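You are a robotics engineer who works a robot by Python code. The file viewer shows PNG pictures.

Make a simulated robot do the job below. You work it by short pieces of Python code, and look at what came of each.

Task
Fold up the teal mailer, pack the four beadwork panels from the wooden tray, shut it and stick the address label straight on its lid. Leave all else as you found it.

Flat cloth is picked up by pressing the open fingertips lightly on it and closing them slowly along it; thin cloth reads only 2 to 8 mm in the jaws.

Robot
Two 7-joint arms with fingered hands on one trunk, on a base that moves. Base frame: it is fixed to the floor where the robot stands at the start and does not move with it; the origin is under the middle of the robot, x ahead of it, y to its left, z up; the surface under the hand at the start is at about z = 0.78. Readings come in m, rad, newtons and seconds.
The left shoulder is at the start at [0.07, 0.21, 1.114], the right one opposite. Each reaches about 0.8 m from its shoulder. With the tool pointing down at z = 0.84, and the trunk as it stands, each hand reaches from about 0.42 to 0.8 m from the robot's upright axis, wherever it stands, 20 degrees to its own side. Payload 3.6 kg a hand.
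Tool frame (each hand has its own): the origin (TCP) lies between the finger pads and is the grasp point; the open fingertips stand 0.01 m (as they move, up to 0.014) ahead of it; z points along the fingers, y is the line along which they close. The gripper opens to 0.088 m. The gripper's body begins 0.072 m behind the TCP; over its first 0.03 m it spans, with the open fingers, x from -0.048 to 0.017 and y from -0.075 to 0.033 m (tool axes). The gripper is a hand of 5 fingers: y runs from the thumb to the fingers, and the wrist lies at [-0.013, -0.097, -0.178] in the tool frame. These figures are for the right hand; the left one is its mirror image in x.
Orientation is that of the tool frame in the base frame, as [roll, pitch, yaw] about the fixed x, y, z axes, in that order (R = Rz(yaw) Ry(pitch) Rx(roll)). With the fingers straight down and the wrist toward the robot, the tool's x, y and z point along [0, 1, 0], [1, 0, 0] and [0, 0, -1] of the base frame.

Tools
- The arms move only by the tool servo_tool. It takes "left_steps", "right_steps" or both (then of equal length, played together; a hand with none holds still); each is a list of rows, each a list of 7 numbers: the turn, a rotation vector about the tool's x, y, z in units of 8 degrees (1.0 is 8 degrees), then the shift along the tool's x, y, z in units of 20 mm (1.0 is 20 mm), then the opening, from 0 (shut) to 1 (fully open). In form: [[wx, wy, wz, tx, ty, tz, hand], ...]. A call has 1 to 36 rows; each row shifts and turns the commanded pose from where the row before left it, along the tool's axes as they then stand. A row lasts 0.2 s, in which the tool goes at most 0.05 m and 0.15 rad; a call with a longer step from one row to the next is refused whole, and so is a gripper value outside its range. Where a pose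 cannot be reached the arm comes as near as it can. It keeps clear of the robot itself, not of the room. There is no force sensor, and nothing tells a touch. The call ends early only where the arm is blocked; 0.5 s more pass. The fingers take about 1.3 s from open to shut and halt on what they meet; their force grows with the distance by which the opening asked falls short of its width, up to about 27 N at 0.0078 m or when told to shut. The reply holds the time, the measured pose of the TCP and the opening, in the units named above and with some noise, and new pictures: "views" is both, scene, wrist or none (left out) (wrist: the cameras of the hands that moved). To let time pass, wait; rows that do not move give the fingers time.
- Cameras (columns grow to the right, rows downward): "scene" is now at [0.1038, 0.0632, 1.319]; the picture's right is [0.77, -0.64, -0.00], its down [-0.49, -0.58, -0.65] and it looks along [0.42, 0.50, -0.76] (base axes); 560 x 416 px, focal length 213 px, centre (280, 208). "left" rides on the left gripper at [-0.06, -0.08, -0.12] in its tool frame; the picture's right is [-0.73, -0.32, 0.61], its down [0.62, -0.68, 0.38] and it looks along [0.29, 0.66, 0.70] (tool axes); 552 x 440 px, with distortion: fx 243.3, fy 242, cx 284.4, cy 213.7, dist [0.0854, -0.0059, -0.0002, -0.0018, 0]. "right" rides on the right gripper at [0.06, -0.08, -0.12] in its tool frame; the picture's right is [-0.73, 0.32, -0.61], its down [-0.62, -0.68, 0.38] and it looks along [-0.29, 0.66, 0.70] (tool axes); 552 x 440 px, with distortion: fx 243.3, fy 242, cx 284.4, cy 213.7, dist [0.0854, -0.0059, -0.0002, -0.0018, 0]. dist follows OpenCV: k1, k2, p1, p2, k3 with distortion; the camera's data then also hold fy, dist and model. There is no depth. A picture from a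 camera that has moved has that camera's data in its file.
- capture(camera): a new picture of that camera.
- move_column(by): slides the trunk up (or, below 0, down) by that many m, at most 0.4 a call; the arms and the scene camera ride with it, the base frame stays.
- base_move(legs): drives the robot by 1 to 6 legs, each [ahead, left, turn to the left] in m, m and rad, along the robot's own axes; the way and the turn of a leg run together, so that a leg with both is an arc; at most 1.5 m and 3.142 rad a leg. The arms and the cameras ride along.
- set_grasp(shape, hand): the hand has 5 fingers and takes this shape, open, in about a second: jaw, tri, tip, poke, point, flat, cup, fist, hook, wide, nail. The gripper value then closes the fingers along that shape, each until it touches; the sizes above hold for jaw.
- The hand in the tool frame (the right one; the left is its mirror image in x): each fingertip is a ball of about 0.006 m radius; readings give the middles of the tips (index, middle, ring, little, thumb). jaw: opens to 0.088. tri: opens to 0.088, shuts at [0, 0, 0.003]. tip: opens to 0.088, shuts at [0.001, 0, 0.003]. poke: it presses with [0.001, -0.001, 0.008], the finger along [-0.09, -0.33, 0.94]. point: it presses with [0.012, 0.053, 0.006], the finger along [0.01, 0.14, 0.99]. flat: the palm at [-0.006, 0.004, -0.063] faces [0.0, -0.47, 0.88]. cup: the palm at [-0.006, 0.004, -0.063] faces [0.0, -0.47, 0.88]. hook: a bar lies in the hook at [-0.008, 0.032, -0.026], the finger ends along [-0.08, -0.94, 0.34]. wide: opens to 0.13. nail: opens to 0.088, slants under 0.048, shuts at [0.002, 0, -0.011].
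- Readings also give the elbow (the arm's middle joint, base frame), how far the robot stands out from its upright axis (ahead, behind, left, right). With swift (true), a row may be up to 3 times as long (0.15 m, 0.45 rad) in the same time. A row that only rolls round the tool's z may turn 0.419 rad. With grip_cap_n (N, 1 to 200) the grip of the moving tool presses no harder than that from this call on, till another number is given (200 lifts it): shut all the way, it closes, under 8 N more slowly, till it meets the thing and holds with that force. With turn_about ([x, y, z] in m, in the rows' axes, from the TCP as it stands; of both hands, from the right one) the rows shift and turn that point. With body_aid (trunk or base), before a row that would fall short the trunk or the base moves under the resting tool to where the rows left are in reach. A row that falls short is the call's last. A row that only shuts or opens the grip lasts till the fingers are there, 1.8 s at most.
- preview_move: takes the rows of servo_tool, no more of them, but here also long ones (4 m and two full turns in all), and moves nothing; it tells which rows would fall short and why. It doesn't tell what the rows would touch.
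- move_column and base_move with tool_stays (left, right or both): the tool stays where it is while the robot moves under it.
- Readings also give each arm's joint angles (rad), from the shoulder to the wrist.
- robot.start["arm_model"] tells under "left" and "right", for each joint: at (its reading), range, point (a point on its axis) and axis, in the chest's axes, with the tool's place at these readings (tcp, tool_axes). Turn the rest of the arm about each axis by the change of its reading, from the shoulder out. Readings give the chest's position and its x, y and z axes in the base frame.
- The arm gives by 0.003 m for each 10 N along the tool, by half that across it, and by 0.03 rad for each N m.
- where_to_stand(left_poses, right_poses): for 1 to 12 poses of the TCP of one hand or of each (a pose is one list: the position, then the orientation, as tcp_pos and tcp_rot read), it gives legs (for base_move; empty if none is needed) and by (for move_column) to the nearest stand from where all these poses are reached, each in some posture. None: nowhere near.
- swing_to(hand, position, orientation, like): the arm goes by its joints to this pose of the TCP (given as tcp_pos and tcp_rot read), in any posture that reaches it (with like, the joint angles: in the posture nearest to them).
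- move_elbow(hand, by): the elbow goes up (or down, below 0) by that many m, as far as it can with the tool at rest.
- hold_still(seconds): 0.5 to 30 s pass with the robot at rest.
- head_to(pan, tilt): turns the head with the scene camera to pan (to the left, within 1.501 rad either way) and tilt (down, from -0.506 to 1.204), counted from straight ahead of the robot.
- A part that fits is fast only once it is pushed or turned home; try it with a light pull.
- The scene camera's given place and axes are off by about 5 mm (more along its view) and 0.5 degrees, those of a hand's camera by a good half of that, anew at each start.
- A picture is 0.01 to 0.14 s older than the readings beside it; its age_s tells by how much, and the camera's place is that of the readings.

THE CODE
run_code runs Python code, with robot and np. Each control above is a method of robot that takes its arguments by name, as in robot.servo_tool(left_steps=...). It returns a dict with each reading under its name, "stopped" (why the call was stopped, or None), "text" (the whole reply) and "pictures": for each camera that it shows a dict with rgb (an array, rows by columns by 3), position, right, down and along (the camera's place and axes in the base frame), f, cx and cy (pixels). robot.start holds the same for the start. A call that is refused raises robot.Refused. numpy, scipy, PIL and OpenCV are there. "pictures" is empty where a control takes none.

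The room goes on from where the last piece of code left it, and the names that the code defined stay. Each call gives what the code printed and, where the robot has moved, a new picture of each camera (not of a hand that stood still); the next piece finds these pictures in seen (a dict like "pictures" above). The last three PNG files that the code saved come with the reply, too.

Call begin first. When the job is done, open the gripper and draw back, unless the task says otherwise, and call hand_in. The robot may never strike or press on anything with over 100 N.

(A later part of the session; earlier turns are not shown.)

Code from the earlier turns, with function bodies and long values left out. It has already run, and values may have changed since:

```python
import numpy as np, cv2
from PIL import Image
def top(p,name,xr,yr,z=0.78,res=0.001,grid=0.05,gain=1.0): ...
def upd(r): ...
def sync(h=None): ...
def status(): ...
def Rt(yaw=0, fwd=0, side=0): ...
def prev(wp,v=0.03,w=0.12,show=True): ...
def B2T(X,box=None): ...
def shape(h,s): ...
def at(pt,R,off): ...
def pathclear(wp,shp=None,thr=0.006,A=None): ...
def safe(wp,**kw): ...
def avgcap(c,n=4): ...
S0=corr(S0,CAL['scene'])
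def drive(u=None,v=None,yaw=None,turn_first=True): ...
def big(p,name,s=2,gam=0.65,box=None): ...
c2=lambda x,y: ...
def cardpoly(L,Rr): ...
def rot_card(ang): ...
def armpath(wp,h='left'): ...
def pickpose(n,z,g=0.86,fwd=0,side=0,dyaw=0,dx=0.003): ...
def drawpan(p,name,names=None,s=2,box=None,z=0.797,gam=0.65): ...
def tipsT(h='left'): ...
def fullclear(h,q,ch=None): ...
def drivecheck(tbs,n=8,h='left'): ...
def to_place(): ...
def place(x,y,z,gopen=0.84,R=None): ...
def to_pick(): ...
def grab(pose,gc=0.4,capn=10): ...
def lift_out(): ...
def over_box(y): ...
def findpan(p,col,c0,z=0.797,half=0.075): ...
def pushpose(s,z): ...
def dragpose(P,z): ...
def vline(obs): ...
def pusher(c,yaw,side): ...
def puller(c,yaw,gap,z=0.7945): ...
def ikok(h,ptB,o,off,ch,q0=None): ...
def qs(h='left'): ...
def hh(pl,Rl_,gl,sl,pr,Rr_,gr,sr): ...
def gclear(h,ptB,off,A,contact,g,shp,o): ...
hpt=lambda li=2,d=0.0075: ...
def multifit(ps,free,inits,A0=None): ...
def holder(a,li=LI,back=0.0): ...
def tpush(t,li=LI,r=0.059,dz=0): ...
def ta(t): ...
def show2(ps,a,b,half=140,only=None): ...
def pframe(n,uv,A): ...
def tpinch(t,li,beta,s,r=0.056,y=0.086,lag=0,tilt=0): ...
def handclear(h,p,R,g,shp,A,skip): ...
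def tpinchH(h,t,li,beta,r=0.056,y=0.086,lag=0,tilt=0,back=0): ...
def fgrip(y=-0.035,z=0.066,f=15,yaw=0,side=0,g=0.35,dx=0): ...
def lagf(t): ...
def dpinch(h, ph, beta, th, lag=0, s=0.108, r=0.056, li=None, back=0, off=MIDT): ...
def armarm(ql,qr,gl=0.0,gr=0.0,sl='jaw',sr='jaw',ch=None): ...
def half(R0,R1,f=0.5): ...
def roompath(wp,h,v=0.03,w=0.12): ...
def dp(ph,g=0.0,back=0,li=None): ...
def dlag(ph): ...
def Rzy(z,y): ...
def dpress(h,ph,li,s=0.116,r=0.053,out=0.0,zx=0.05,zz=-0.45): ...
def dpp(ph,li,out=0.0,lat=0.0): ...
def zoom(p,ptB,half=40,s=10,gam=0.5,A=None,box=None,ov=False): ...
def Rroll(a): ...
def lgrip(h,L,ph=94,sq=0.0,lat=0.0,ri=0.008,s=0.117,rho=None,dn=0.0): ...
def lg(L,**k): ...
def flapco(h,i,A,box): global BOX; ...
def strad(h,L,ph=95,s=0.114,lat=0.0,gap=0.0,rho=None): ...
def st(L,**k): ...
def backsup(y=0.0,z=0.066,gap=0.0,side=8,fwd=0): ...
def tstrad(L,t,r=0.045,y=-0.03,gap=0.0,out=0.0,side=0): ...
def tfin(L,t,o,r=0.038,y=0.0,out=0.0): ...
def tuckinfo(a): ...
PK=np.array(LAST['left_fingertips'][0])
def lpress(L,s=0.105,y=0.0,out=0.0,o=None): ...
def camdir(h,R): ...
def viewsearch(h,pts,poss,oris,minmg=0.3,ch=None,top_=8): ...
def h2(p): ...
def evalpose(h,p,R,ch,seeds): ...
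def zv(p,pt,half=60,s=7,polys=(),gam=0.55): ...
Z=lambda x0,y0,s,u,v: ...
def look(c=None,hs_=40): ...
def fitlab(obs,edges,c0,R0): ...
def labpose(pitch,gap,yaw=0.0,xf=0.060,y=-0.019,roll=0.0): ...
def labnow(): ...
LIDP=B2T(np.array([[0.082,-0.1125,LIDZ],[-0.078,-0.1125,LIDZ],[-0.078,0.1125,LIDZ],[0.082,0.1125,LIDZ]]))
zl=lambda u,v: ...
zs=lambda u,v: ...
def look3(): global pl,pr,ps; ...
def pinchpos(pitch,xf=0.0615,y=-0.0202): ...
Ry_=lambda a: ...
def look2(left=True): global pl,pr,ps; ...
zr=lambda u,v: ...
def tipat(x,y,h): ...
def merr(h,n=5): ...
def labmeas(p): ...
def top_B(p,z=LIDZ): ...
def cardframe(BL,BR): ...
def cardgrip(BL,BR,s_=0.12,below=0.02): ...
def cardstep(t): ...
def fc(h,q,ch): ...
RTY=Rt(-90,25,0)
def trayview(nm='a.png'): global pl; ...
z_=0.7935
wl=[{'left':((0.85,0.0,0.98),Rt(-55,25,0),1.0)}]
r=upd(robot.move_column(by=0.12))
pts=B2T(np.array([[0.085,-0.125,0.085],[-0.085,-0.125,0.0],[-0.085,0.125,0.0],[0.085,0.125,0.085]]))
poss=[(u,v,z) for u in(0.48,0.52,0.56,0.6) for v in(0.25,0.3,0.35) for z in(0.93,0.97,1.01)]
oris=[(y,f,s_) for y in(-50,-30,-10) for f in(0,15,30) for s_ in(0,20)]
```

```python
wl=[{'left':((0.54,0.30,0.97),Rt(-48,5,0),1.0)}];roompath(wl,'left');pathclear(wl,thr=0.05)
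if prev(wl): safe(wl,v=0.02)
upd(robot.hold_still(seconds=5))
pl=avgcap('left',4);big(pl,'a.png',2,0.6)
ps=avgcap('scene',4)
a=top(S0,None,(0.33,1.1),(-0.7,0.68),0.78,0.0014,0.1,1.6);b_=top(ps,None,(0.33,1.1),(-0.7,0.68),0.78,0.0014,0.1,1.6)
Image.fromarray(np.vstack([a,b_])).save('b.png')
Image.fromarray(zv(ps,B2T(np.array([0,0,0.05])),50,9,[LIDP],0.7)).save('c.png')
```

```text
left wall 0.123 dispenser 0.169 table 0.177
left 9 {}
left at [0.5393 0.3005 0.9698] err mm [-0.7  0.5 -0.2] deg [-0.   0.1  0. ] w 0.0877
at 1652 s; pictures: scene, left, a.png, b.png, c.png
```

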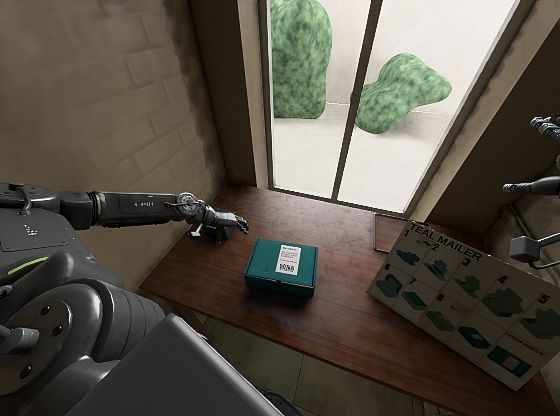

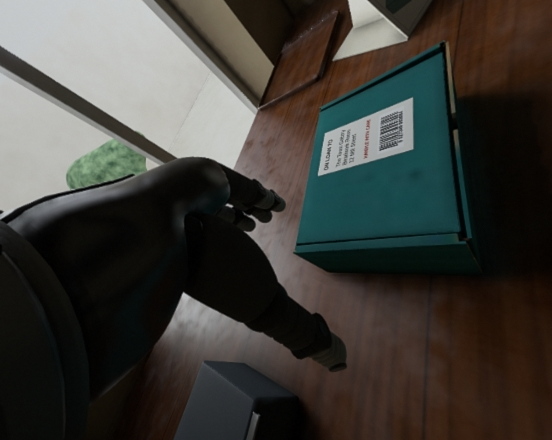

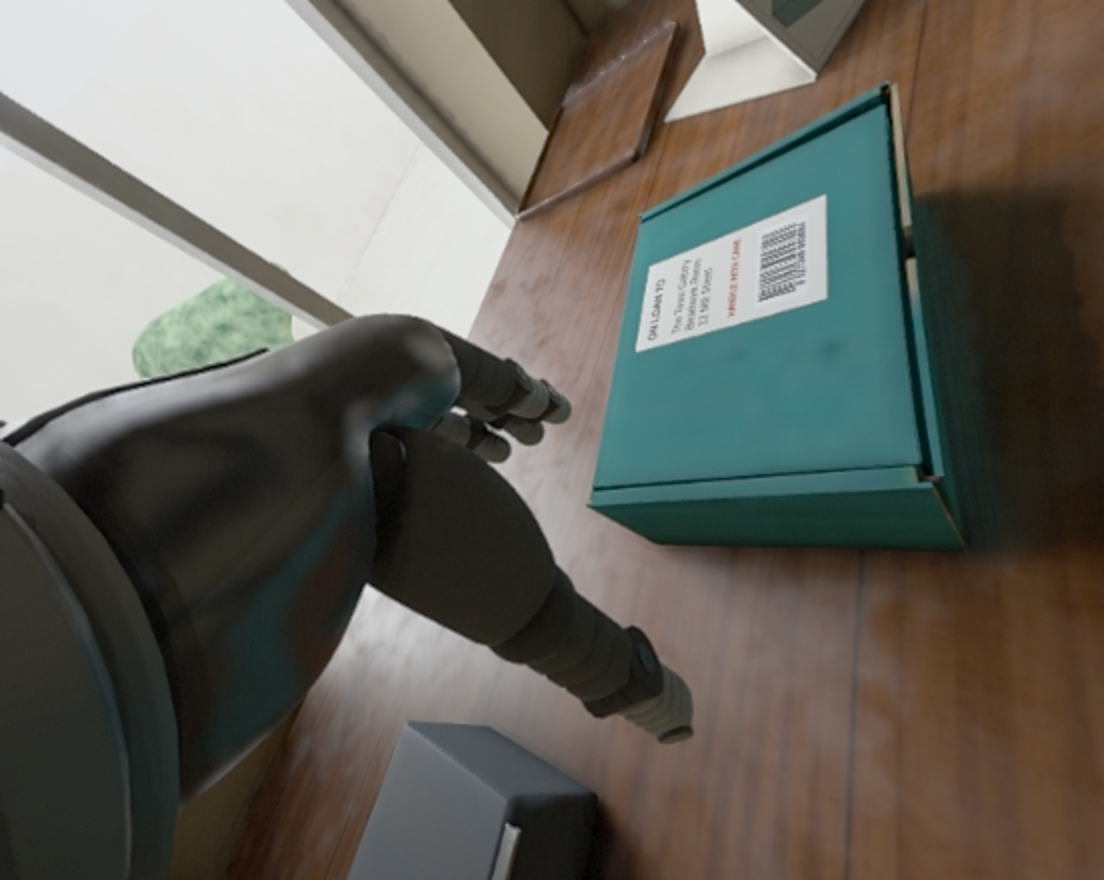

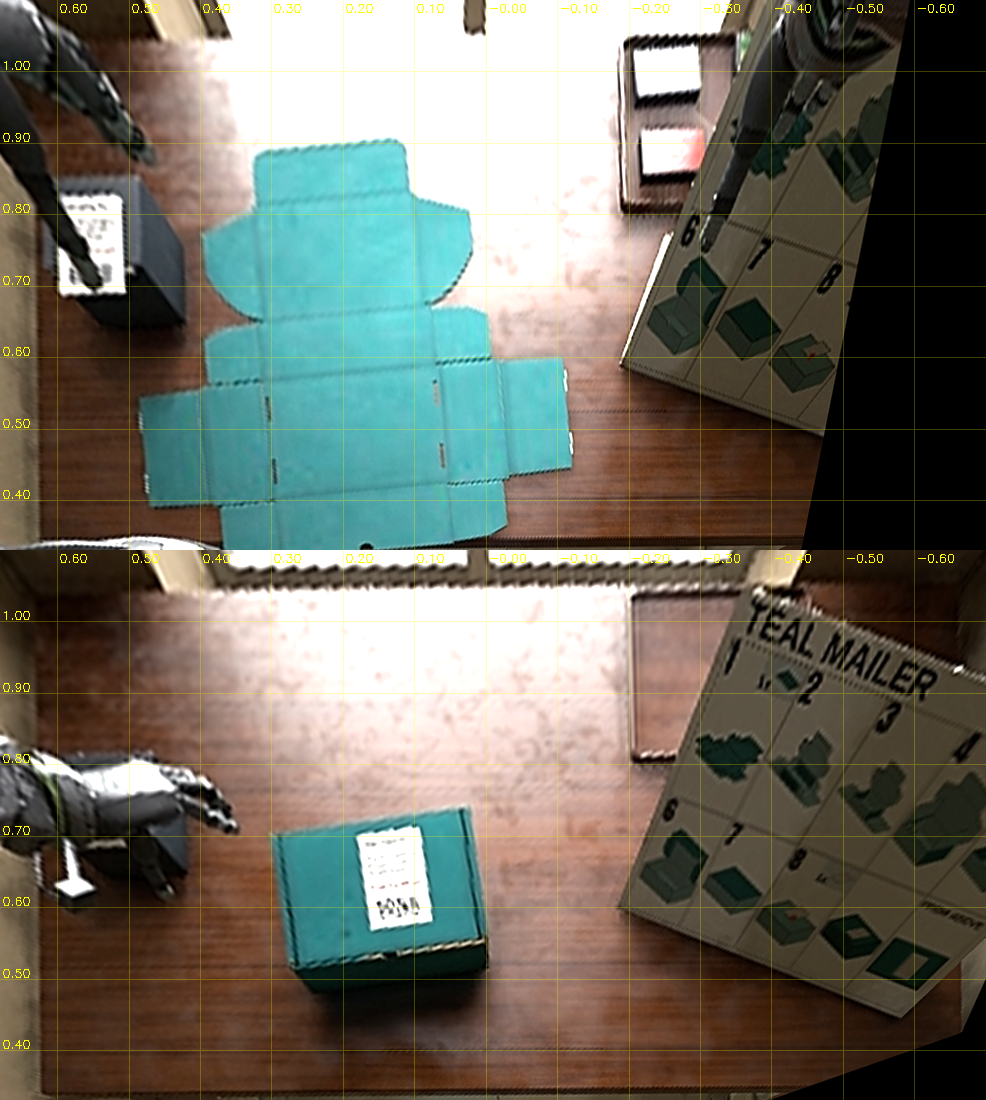

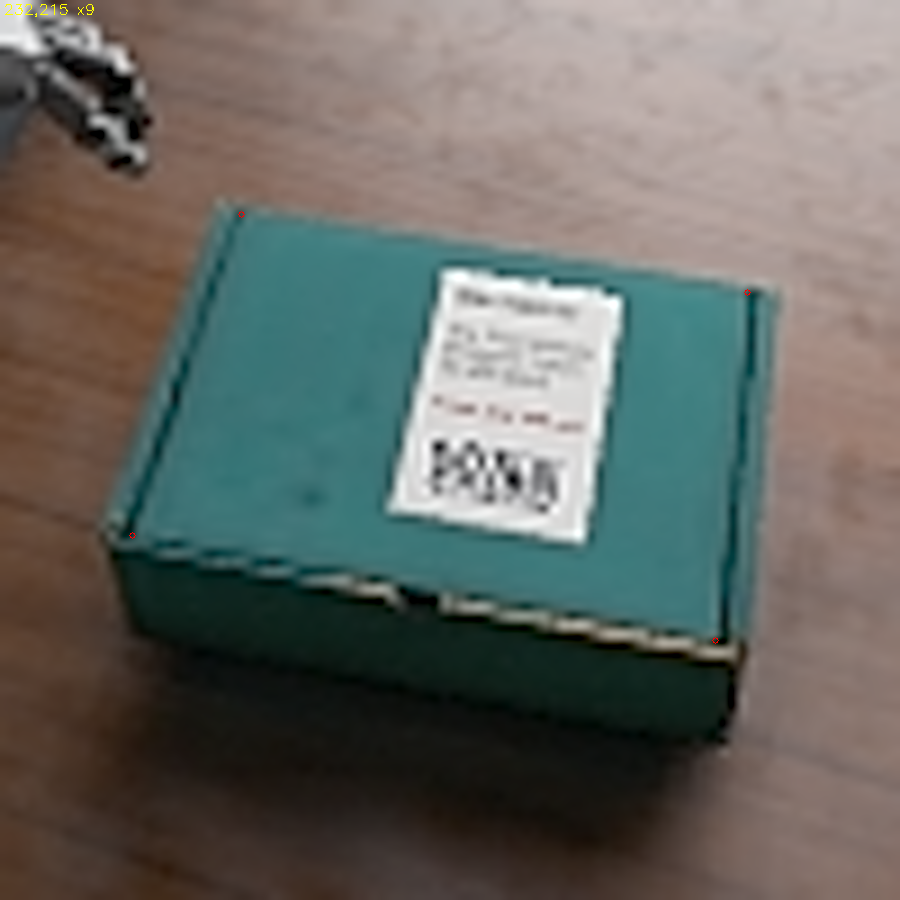

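```python
wl=[{'left':((0.54,0.32,1.10),Rt(-30,25,0),1.0)}];roompath(wl,'left');safe(wl,v=0.025)
upd(robot.hold_still(seconds=2));status()
```

```text
left wall 0.122 dispenser 0.183 table 0.200
left at [0.5397 0.3198 1.1003] err mm [-0.3 -0.2  0.3] deg [ 0.2  0.  -0. ] w 0.0877
left [0.5395 0.3199 1.1   ] z [ 0.37 -0.21 -0.91] y [ 0.78 -0.46  0.42] w 0.0877 jaw q [1.665, 1.997, -1.981, 2.019, -1.065, 0.288, 2.374] elbow [0.13  0.474 1.306]
right [ 0.5575 -0.2651  1.368 ] z [ 0.93  0.16 -0.34] y [0.33 0.06 0.94] w 0.0834 jaw q [0.658, 0.487, -0.365, 2.189, 0.239, -0.705, 0.515] elbow [ 0.19  -0.42   1.124]
base [ 0.027 -0.019  0.   ] -15.1 chest z 1.3263 out [0.609, 0.267, 0.579, 0.414]
at 1656 s; pictures: scene, left
```

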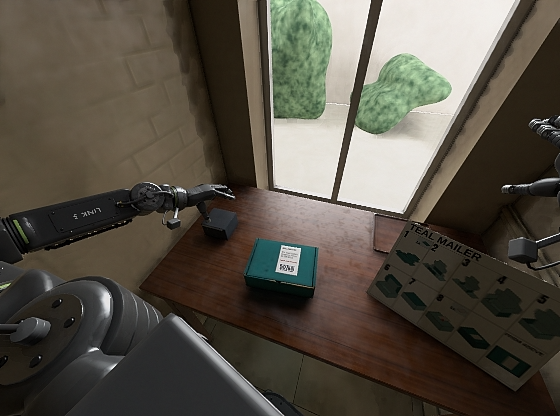

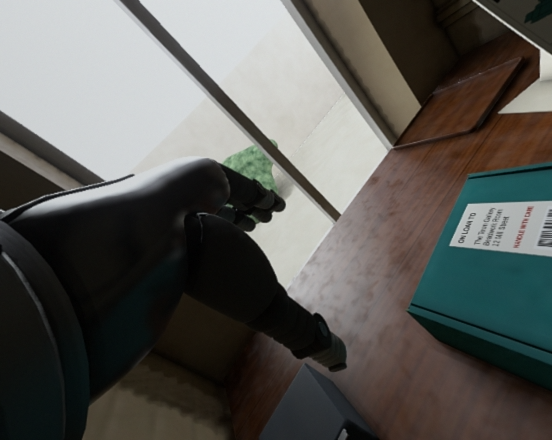

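Request:
hand_in()

```text
Handed in.
```

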